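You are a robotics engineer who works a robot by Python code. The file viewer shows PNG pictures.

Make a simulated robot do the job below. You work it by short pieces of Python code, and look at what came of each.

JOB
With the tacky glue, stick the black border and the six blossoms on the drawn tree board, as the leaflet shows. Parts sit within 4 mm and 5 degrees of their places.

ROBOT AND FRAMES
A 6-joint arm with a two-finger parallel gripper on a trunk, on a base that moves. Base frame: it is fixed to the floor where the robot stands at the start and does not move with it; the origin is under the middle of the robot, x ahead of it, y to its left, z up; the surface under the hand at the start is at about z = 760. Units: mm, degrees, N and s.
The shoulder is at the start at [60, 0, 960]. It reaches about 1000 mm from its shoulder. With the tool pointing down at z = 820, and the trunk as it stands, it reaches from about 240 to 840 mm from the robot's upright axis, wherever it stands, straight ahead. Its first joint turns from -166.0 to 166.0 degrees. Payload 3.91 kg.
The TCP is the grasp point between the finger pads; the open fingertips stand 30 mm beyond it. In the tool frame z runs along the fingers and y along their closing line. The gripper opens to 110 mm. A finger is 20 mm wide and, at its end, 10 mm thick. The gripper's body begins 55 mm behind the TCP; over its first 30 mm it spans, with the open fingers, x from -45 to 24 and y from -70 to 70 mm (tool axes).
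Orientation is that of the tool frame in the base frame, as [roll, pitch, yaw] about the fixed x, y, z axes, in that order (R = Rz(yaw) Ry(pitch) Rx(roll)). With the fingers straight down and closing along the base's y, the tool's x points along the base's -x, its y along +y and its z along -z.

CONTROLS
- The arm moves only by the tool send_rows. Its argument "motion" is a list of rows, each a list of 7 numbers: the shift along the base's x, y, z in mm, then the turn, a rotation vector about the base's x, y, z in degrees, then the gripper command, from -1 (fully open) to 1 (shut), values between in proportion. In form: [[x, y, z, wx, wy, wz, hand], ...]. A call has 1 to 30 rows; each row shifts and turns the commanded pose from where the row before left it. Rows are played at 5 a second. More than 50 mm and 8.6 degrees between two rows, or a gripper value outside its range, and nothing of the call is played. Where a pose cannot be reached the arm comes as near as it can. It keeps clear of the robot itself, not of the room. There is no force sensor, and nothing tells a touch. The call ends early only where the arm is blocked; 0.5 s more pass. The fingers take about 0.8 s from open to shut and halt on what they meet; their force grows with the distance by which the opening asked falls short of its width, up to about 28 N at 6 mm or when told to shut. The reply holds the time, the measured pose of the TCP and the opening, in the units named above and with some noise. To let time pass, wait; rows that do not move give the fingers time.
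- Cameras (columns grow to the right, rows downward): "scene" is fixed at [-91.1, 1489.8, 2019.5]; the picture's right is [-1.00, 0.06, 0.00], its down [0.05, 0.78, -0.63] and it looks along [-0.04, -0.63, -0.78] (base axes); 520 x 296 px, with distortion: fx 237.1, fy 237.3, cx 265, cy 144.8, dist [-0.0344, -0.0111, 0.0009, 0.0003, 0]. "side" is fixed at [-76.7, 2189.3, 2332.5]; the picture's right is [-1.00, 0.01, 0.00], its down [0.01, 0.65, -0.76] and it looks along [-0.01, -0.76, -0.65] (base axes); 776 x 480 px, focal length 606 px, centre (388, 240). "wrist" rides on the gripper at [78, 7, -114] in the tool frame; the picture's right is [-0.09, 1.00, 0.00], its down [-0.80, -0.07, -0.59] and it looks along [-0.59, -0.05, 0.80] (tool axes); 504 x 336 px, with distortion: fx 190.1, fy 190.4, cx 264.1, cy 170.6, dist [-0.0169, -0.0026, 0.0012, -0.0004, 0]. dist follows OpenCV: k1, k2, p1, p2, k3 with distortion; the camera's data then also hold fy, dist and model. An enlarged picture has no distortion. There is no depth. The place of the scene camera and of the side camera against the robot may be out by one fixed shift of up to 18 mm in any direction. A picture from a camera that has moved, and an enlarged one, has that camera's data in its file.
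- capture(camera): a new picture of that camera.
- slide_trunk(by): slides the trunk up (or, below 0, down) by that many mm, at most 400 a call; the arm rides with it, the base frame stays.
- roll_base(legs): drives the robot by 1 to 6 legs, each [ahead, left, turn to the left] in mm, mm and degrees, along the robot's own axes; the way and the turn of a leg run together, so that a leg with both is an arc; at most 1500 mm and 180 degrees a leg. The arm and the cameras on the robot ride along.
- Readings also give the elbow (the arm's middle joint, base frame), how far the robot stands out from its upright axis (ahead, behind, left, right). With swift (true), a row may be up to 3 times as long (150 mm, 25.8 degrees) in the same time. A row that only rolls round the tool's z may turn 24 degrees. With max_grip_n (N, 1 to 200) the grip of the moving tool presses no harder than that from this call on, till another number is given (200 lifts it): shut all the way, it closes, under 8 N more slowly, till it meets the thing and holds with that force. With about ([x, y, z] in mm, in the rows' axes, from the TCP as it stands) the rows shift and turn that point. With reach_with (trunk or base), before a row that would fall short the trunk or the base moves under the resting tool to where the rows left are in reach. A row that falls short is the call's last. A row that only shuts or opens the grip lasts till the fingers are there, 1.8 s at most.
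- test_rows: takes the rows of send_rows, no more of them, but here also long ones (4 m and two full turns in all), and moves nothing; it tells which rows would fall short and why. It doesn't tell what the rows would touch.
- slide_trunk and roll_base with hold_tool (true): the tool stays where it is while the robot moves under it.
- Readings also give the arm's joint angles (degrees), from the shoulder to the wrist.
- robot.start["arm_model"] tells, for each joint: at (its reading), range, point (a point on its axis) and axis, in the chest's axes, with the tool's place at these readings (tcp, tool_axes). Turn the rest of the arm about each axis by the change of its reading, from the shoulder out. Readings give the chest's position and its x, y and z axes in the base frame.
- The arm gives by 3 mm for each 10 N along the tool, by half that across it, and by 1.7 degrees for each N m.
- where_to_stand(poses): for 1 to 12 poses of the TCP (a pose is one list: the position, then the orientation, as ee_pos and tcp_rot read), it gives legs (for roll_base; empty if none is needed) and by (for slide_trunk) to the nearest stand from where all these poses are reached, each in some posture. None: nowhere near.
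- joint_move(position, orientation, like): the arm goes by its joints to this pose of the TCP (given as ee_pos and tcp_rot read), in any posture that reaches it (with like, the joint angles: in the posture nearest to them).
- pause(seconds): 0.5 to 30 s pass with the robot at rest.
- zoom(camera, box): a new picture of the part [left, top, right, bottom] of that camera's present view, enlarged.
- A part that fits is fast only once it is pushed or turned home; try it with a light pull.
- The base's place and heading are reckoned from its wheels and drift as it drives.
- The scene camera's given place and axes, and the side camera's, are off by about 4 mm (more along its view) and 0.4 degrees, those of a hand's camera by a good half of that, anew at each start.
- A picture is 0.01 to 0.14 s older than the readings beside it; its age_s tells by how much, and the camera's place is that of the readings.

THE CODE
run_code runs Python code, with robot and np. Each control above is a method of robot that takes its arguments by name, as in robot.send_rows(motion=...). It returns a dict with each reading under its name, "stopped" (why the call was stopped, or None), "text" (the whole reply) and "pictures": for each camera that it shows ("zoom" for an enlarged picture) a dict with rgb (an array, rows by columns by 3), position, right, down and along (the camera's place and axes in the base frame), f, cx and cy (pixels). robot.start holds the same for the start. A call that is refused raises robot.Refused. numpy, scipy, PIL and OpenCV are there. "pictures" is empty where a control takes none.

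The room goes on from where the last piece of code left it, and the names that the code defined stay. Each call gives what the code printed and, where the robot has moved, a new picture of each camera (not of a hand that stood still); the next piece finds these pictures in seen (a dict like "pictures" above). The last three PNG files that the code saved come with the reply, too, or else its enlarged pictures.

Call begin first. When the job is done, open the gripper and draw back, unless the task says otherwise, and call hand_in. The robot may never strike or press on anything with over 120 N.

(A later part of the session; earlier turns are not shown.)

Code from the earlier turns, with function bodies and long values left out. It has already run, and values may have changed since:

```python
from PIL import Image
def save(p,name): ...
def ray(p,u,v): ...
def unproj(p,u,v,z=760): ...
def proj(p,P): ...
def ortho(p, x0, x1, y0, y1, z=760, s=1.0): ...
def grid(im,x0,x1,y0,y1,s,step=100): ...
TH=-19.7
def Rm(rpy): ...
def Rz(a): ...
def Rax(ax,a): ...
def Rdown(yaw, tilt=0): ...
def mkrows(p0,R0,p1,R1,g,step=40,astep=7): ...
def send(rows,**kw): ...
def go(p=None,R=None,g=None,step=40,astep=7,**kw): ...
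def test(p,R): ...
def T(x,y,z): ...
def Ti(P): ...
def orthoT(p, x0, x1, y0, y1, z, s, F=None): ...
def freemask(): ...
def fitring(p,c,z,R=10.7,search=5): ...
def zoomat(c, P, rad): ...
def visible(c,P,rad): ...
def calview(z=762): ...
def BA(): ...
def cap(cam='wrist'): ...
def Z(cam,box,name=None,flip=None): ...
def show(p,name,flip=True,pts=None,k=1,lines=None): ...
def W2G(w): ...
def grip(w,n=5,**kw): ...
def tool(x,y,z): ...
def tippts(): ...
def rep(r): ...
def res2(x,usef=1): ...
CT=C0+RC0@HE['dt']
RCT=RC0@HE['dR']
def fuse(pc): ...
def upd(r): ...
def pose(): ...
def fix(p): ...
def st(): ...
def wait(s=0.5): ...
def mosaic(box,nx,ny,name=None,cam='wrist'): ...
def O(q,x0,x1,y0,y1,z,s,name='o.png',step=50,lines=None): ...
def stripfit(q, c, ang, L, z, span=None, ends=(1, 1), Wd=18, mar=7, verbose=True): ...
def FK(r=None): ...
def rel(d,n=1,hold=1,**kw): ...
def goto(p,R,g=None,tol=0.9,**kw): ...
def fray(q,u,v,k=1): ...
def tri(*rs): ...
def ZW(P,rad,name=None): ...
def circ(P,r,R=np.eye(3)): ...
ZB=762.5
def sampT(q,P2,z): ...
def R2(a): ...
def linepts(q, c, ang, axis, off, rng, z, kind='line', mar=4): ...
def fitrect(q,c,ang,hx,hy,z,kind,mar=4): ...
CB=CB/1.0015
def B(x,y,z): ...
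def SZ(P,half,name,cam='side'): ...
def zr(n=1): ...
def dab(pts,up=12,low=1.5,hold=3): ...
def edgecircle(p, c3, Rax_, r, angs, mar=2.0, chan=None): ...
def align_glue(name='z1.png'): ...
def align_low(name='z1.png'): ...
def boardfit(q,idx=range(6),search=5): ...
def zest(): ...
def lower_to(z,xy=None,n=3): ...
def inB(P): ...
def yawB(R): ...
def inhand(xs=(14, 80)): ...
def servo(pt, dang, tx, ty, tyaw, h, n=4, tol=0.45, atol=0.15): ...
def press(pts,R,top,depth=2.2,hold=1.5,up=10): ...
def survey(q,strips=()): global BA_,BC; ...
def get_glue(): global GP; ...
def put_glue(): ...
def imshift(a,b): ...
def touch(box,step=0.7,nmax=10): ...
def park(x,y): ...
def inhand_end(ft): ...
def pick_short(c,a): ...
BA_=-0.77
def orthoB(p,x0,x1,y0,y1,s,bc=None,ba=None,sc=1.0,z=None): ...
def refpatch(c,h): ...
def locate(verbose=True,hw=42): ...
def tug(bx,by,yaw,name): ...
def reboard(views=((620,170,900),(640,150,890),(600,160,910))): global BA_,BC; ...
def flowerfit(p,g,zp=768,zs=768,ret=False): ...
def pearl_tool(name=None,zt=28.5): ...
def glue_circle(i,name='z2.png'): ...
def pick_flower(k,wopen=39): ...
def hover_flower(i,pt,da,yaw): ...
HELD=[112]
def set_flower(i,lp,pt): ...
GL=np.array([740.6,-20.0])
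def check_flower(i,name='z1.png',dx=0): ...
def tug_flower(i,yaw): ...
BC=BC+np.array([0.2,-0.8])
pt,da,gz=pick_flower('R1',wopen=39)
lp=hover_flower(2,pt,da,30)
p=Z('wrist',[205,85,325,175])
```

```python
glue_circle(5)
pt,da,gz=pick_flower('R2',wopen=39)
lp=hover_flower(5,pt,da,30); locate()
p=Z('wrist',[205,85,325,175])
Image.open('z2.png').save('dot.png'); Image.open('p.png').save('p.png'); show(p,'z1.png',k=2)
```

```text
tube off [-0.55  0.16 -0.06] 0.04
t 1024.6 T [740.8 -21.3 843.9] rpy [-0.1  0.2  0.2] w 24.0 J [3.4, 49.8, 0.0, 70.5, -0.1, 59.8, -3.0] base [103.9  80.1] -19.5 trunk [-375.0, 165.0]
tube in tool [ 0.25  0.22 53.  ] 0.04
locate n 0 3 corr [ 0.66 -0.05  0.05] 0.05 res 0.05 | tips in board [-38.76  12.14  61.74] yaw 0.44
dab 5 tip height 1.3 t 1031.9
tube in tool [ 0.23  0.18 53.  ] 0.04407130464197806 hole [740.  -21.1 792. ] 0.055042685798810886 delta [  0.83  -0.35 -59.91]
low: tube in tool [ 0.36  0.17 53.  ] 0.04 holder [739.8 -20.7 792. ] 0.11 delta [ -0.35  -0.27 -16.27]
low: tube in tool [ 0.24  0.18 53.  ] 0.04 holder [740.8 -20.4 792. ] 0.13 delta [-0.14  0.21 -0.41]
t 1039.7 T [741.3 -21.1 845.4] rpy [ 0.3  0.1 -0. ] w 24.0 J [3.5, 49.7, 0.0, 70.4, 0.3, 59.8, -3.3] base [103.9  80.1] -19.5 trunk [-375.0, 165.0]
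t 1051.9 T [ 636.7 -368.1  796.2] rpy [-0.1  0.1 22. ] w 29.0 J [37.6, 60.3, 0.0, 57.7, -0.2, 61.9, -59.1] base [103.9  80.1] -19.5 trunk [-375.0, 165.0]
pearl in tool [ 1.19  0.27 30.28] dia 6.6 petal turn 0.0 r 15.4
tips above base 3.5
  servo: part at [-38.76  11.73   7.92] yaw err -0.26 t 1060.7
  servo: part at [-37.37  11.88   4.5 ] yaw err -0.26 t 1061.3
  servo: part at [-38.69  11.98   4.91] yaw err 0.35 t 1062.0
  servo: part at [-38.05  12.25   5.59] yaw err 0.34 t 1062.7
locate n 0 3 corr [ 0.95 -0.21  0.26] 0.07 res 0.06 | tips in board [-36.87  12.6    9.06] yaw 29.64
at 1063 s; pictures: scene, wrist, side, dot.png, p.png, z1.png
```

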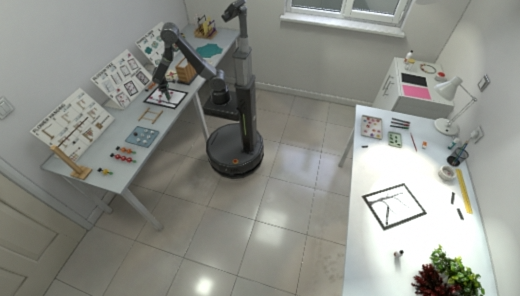

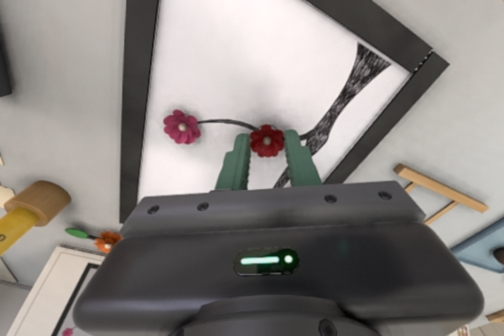

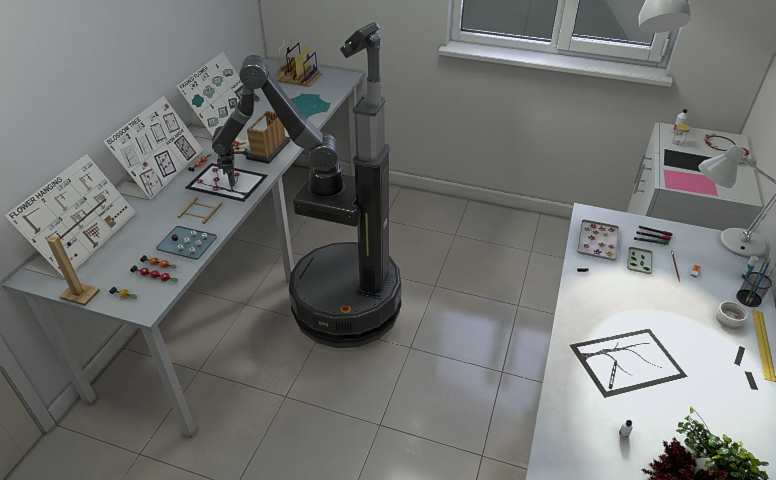

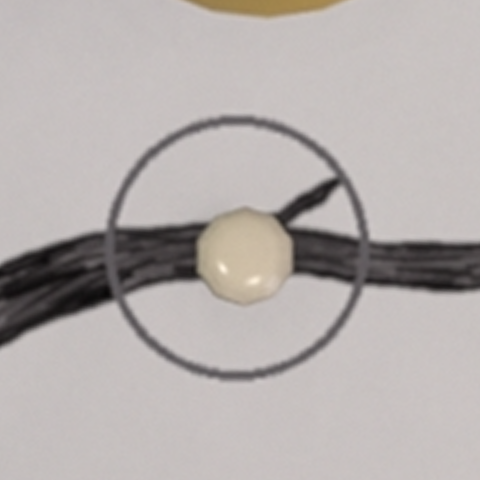

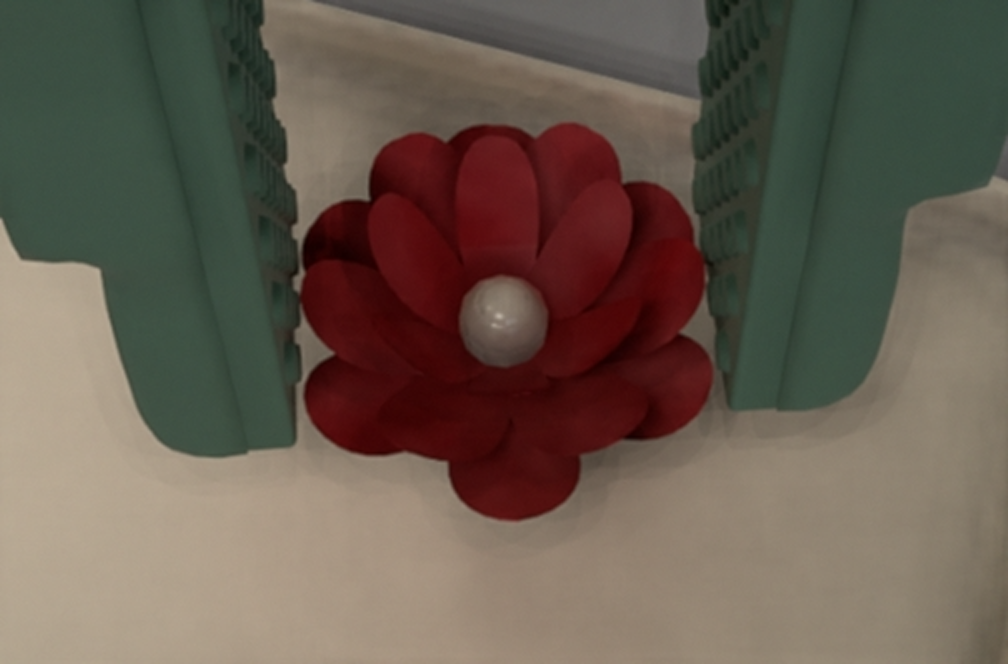

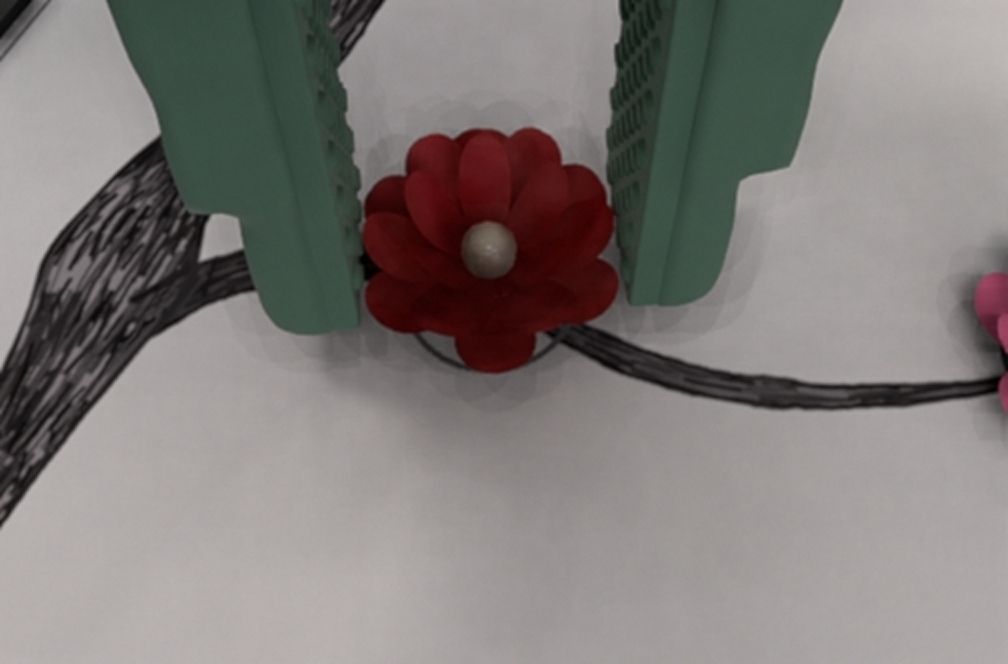

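```python
set_flower(5,lp,pt)
check_flower(5,'z1.png')
wait(30)
tug_flower(2,30)
wait(20)
tug_flower(5,30)
go(B(0,0,900),Rdown(TH)); SZ(B(0,0,ZB),36,'z2.png')
```

```text
locate n 0 3 corr [ 0.06 -0.01  0.26] 0.08 res 0.07 | tips in board [-36.86  12.37   3.41] yaw 29.66
pearl in tool [ 1.08  0.06 30.28] dia 6.5 petal turn -1.3 r 15.4
locate n 0 5 corr [ 0.42 -1.52  0.05] 0.12 res 0.05 | tips in board [-37.63   8.08 110.  ] yaw 0.04
blossom 5 off [-0.45  0.42] petal err 0.2 tilt cue [0.59 0.03]
  servo: part at [50.13  7.77 21.24] yaw err -0.08 t 1104.1
  servo: part at [49.16  7.26 20.3 ] yaw err -0.08 t 1104.8
w 29.3
locate n 0 2 corr [ 1.25 -0.53 -0.2 ] 0.04 res 0.07 | tips in board [50.05  7.26  3.77] yaw 30.14
pearl in tool [ 1.65  0.11 31.  ] dia 6.5 petal turn -0.2 r 15.3
locate n 0 2 corr [ 1.73 -0.44  0.1 ] -0.02 res 0.06 | tips in board [50.06  7.15  3.9 ] yaw 30.08
pearl in tool [ 1.66  0.12 31.  ] dia 6.6 petal turn -0.2 r 15.3
hand moved [-1.8 -0.7 -0.3]  relative to board [ 0.01 -0.11  0.13]
locate n 0 2 corr [ 2.25 -0.01 -0.15] 0.02 res 0.07 | tips in board [49.98  7.19  3.77] yaw 30.12
  servo: part at [-36.33  12.38  20.8 ] yaw err -0.06 t 1135.0
  servo: part at [-37.4   12.33  20.02] yaw err -0.08 t 1135.6
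  servo: part at [-38.58  12.06  20.77] yaw err 0.39 t 1136.3
w 29.2
locate n 0 3 corr [ 1.59 -0.03  0.24] 0.04 res 0.04 | tips in board [-38.55  12.16   3.77] yaw 29.56
pearl in tool [-0.42  0.03 31.  ] dia 6.5 petal turn -0.6 r 15.4
locate n 0 3 corr [-0.89 -0.32  0.21] 0.06 res 0.06 | tips in board [-38.57  12.08   3.9 ] yaw 29.58
pearl in tool [-0.41  0.03 31.  ] dia 6.5 petal turn -0.6 r 15.4
hand moved [ 2.8 -0.4  0.5]  relative to board [-0.02 -0.08  0.13]
locate n 0 3 corr [-0.04 -0.39  0.13] 0.03 res 0.03 | tips in board [-38.58  12.13   3.79] yaw 29.56
at 1145 s; pictures: scene, wrist, side, z1.png, z2.png
```

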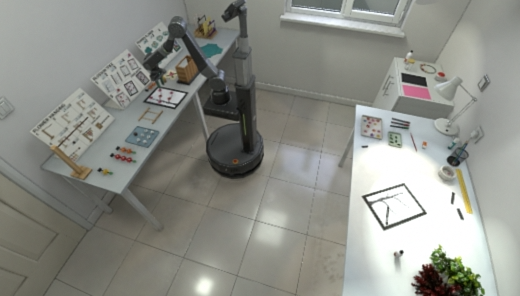

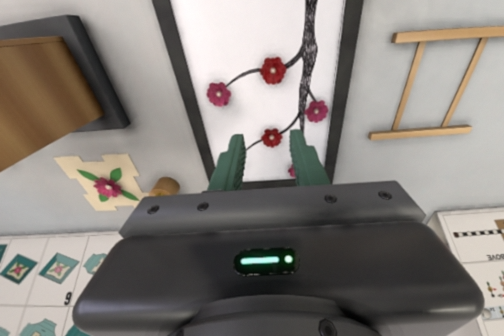

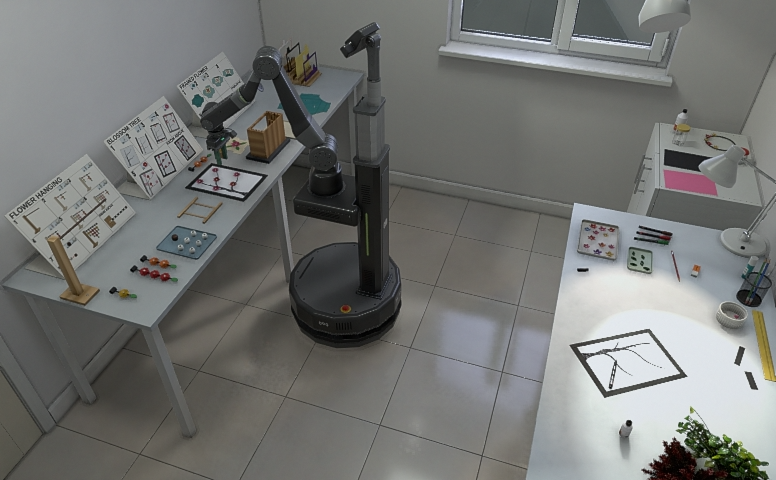

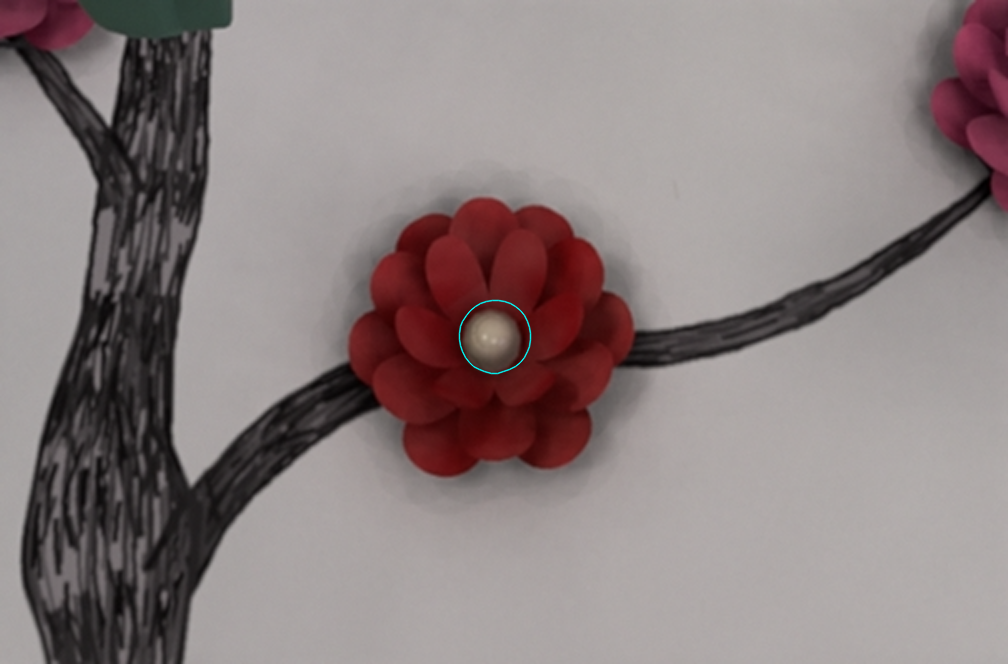

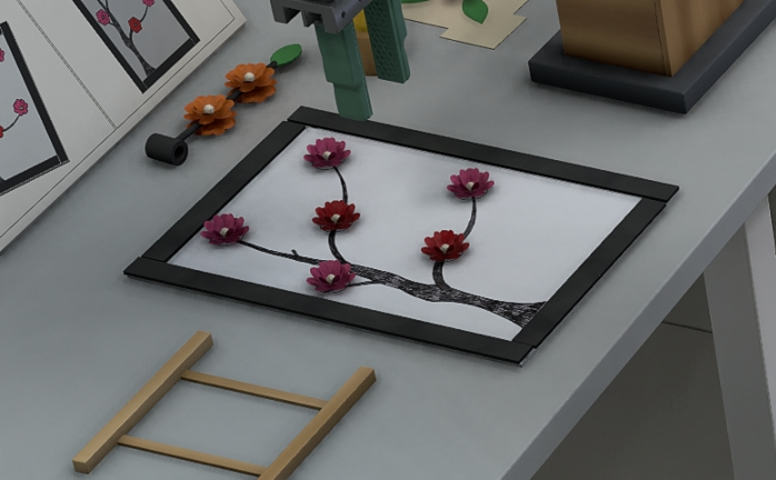

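```python
goto(T(562,165,1012),Rdown(TH),g=-1,max_grip_n=200); st()
HELD[0]=178; lp=locate(hw=0)
qf=dict(mosaic([160,0,370,190],3,4,'z1.png')); R2c=lp[1]@RCT; qf['position']=lp[0]+lp[1]@CT; qf['right'],qf['down'],qf['along']=R2c[:,0],R2c[:,1],R2c[:,2]
for nm,(cx,cy,an,L) in [('right',(0,-96,0,297)),('left',(0,96,0,297)),('top',(139.5,0,90,173)),('bottom',(-139.5,0,90,173))]:
    c,a=stripfit(qf,BC+R2(BA_)@[cx,cy],BA_+an,L,ZB+2.5,verbose=False,mar=5); print(nm,'off',np.round((c-BC)@R2(BA_)-[cx,cy],1),'ang',round(a-BA_-an,2))
for i in range(6):
    f_=flowerfit(qf,Ti(B(*CB[i],0))[:2],ZB+4,ZB+5); print('blossom',i,np.round((f_['c']-BC)@R2(BA_)-CB[i],1),'petal',round((f_['pd']-BA_)%60-30,1))
go(T(480,120,1080),Rdown(TH)); wait(2); st()
Z('side',[130,80,340,250],'z2.png')
```

```text
t 1147.8 T [ 562.9  164.5 1010.9] rpy [-0.2  0.4 -0.4] w 110.2 J [-21.4, 17.8, 0.0, 91.9, 0.1, 70.7, 22.2] base [103.9  80.1] -19.5 trunk [-375.0, 165.0]
locate n 0 6 corr [ 0.77  1.24 -0.02] 0.1 res 0.06 | tips in board [-47.56   1.79 218.4 ] yaw 0.03
right off [-0.7 -1. ] ang 0.0
left off [1.1 1.9] ang 0.09
top off [-0.6  2.1] ang 0.03
bottom off [-0.5  1.9] ang -0.22
blossom 0 [0.2 0.2] petal 1.9
blossom 1 [0.1 0.1] petal 0.7
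blossom 2 [-0.5 -0.2] petal 1.7
blossom 3 [0.6 0.1] petal 0.0
blossom 4 [ 0.1 -0.2] petal -1.6
blossom 5 [-0.1  0.3] petal 0.5
t 1151.0 T [ 479.   121.4 1080.3] rpy [ 0.2 -0.3  0.2] w 110.2 J [-19.6, 1.9, 0.0, 97.1, 0.0, 80.6, 19.8] base [103.9  80.1] -19.5 trunk [-375.0, 165.0]
at 1151 s; pictures: scene, wrist, side, z1.png, z2.png
```

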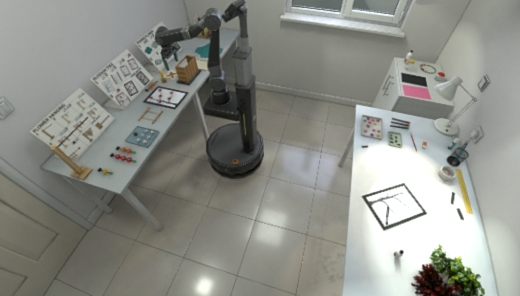

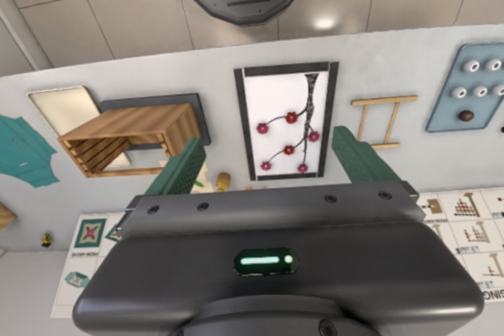

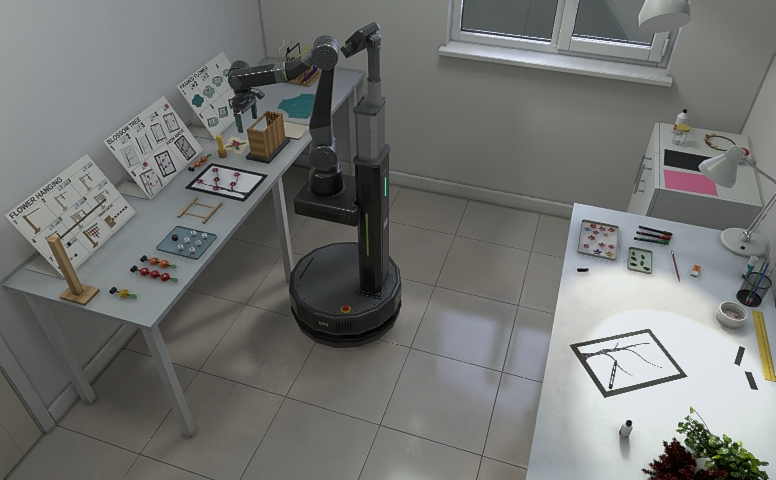

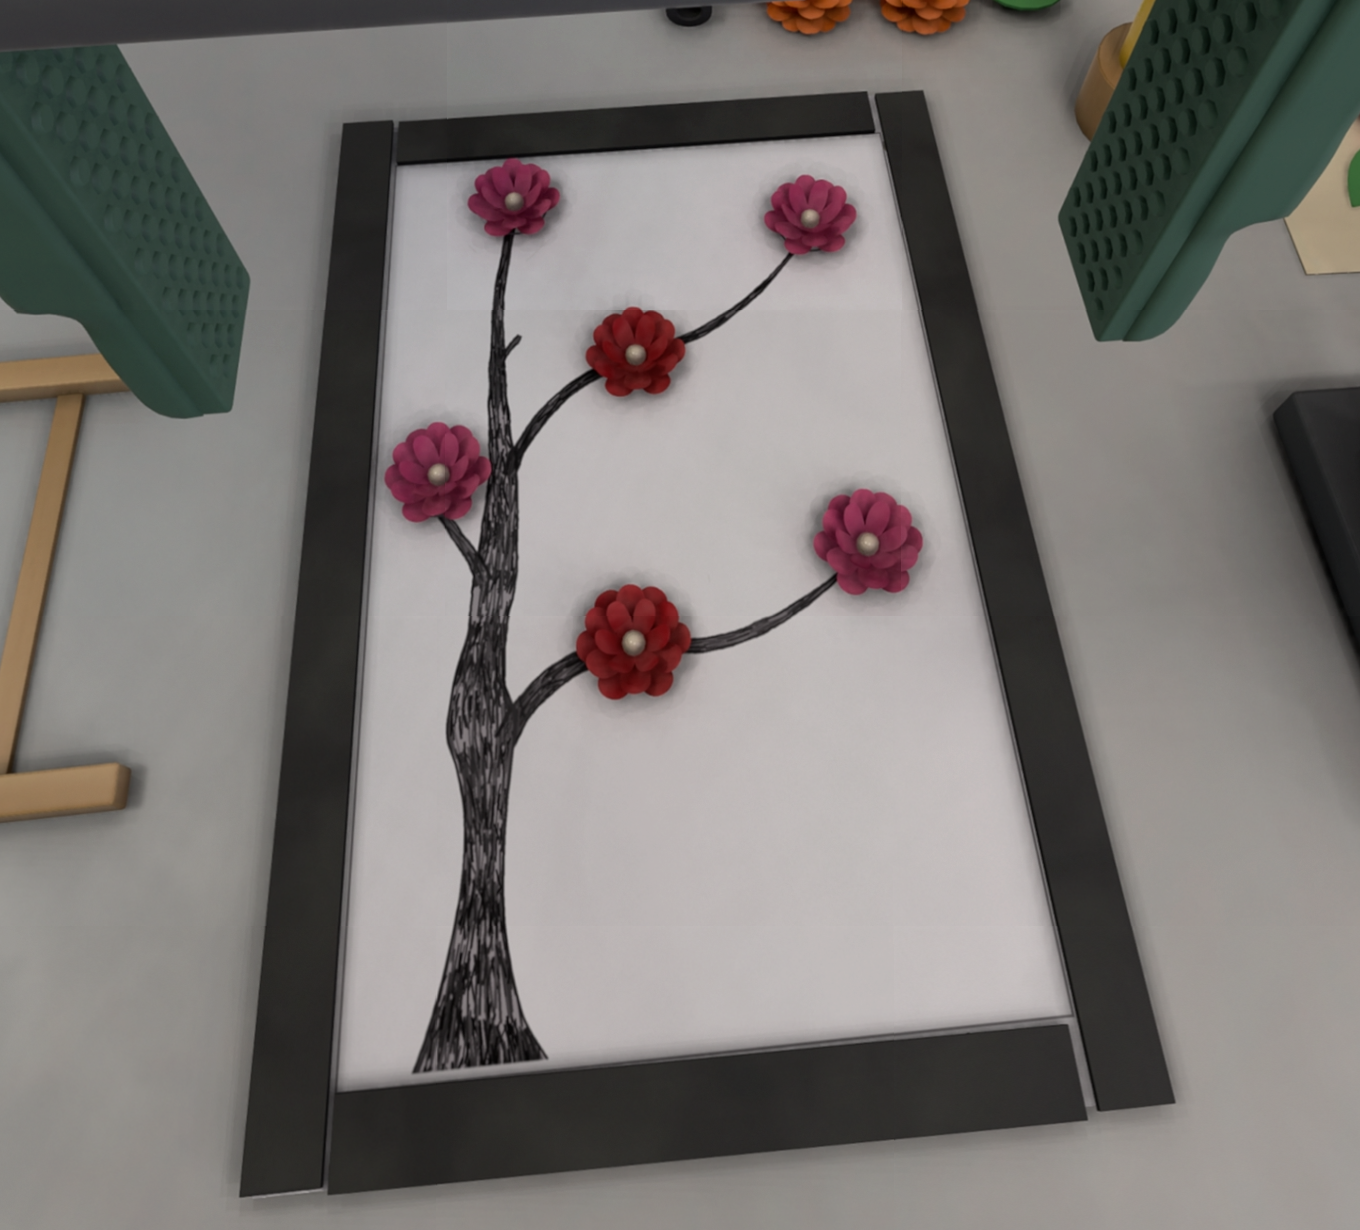

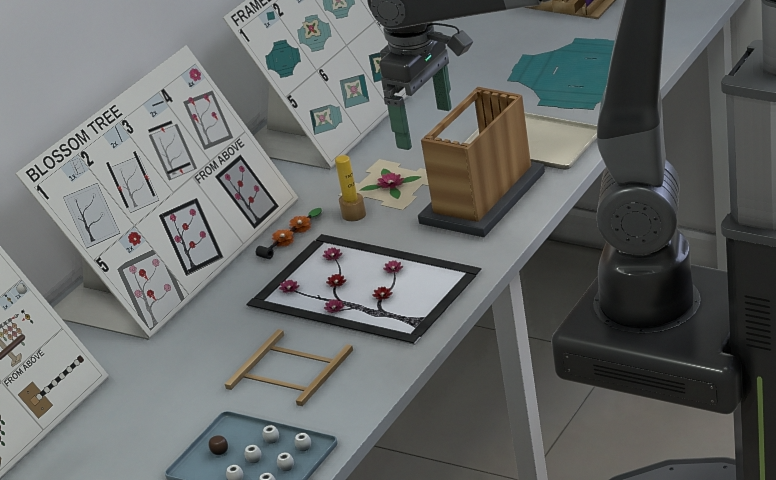

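Request:
hand_in()

```text
Handed in.
```

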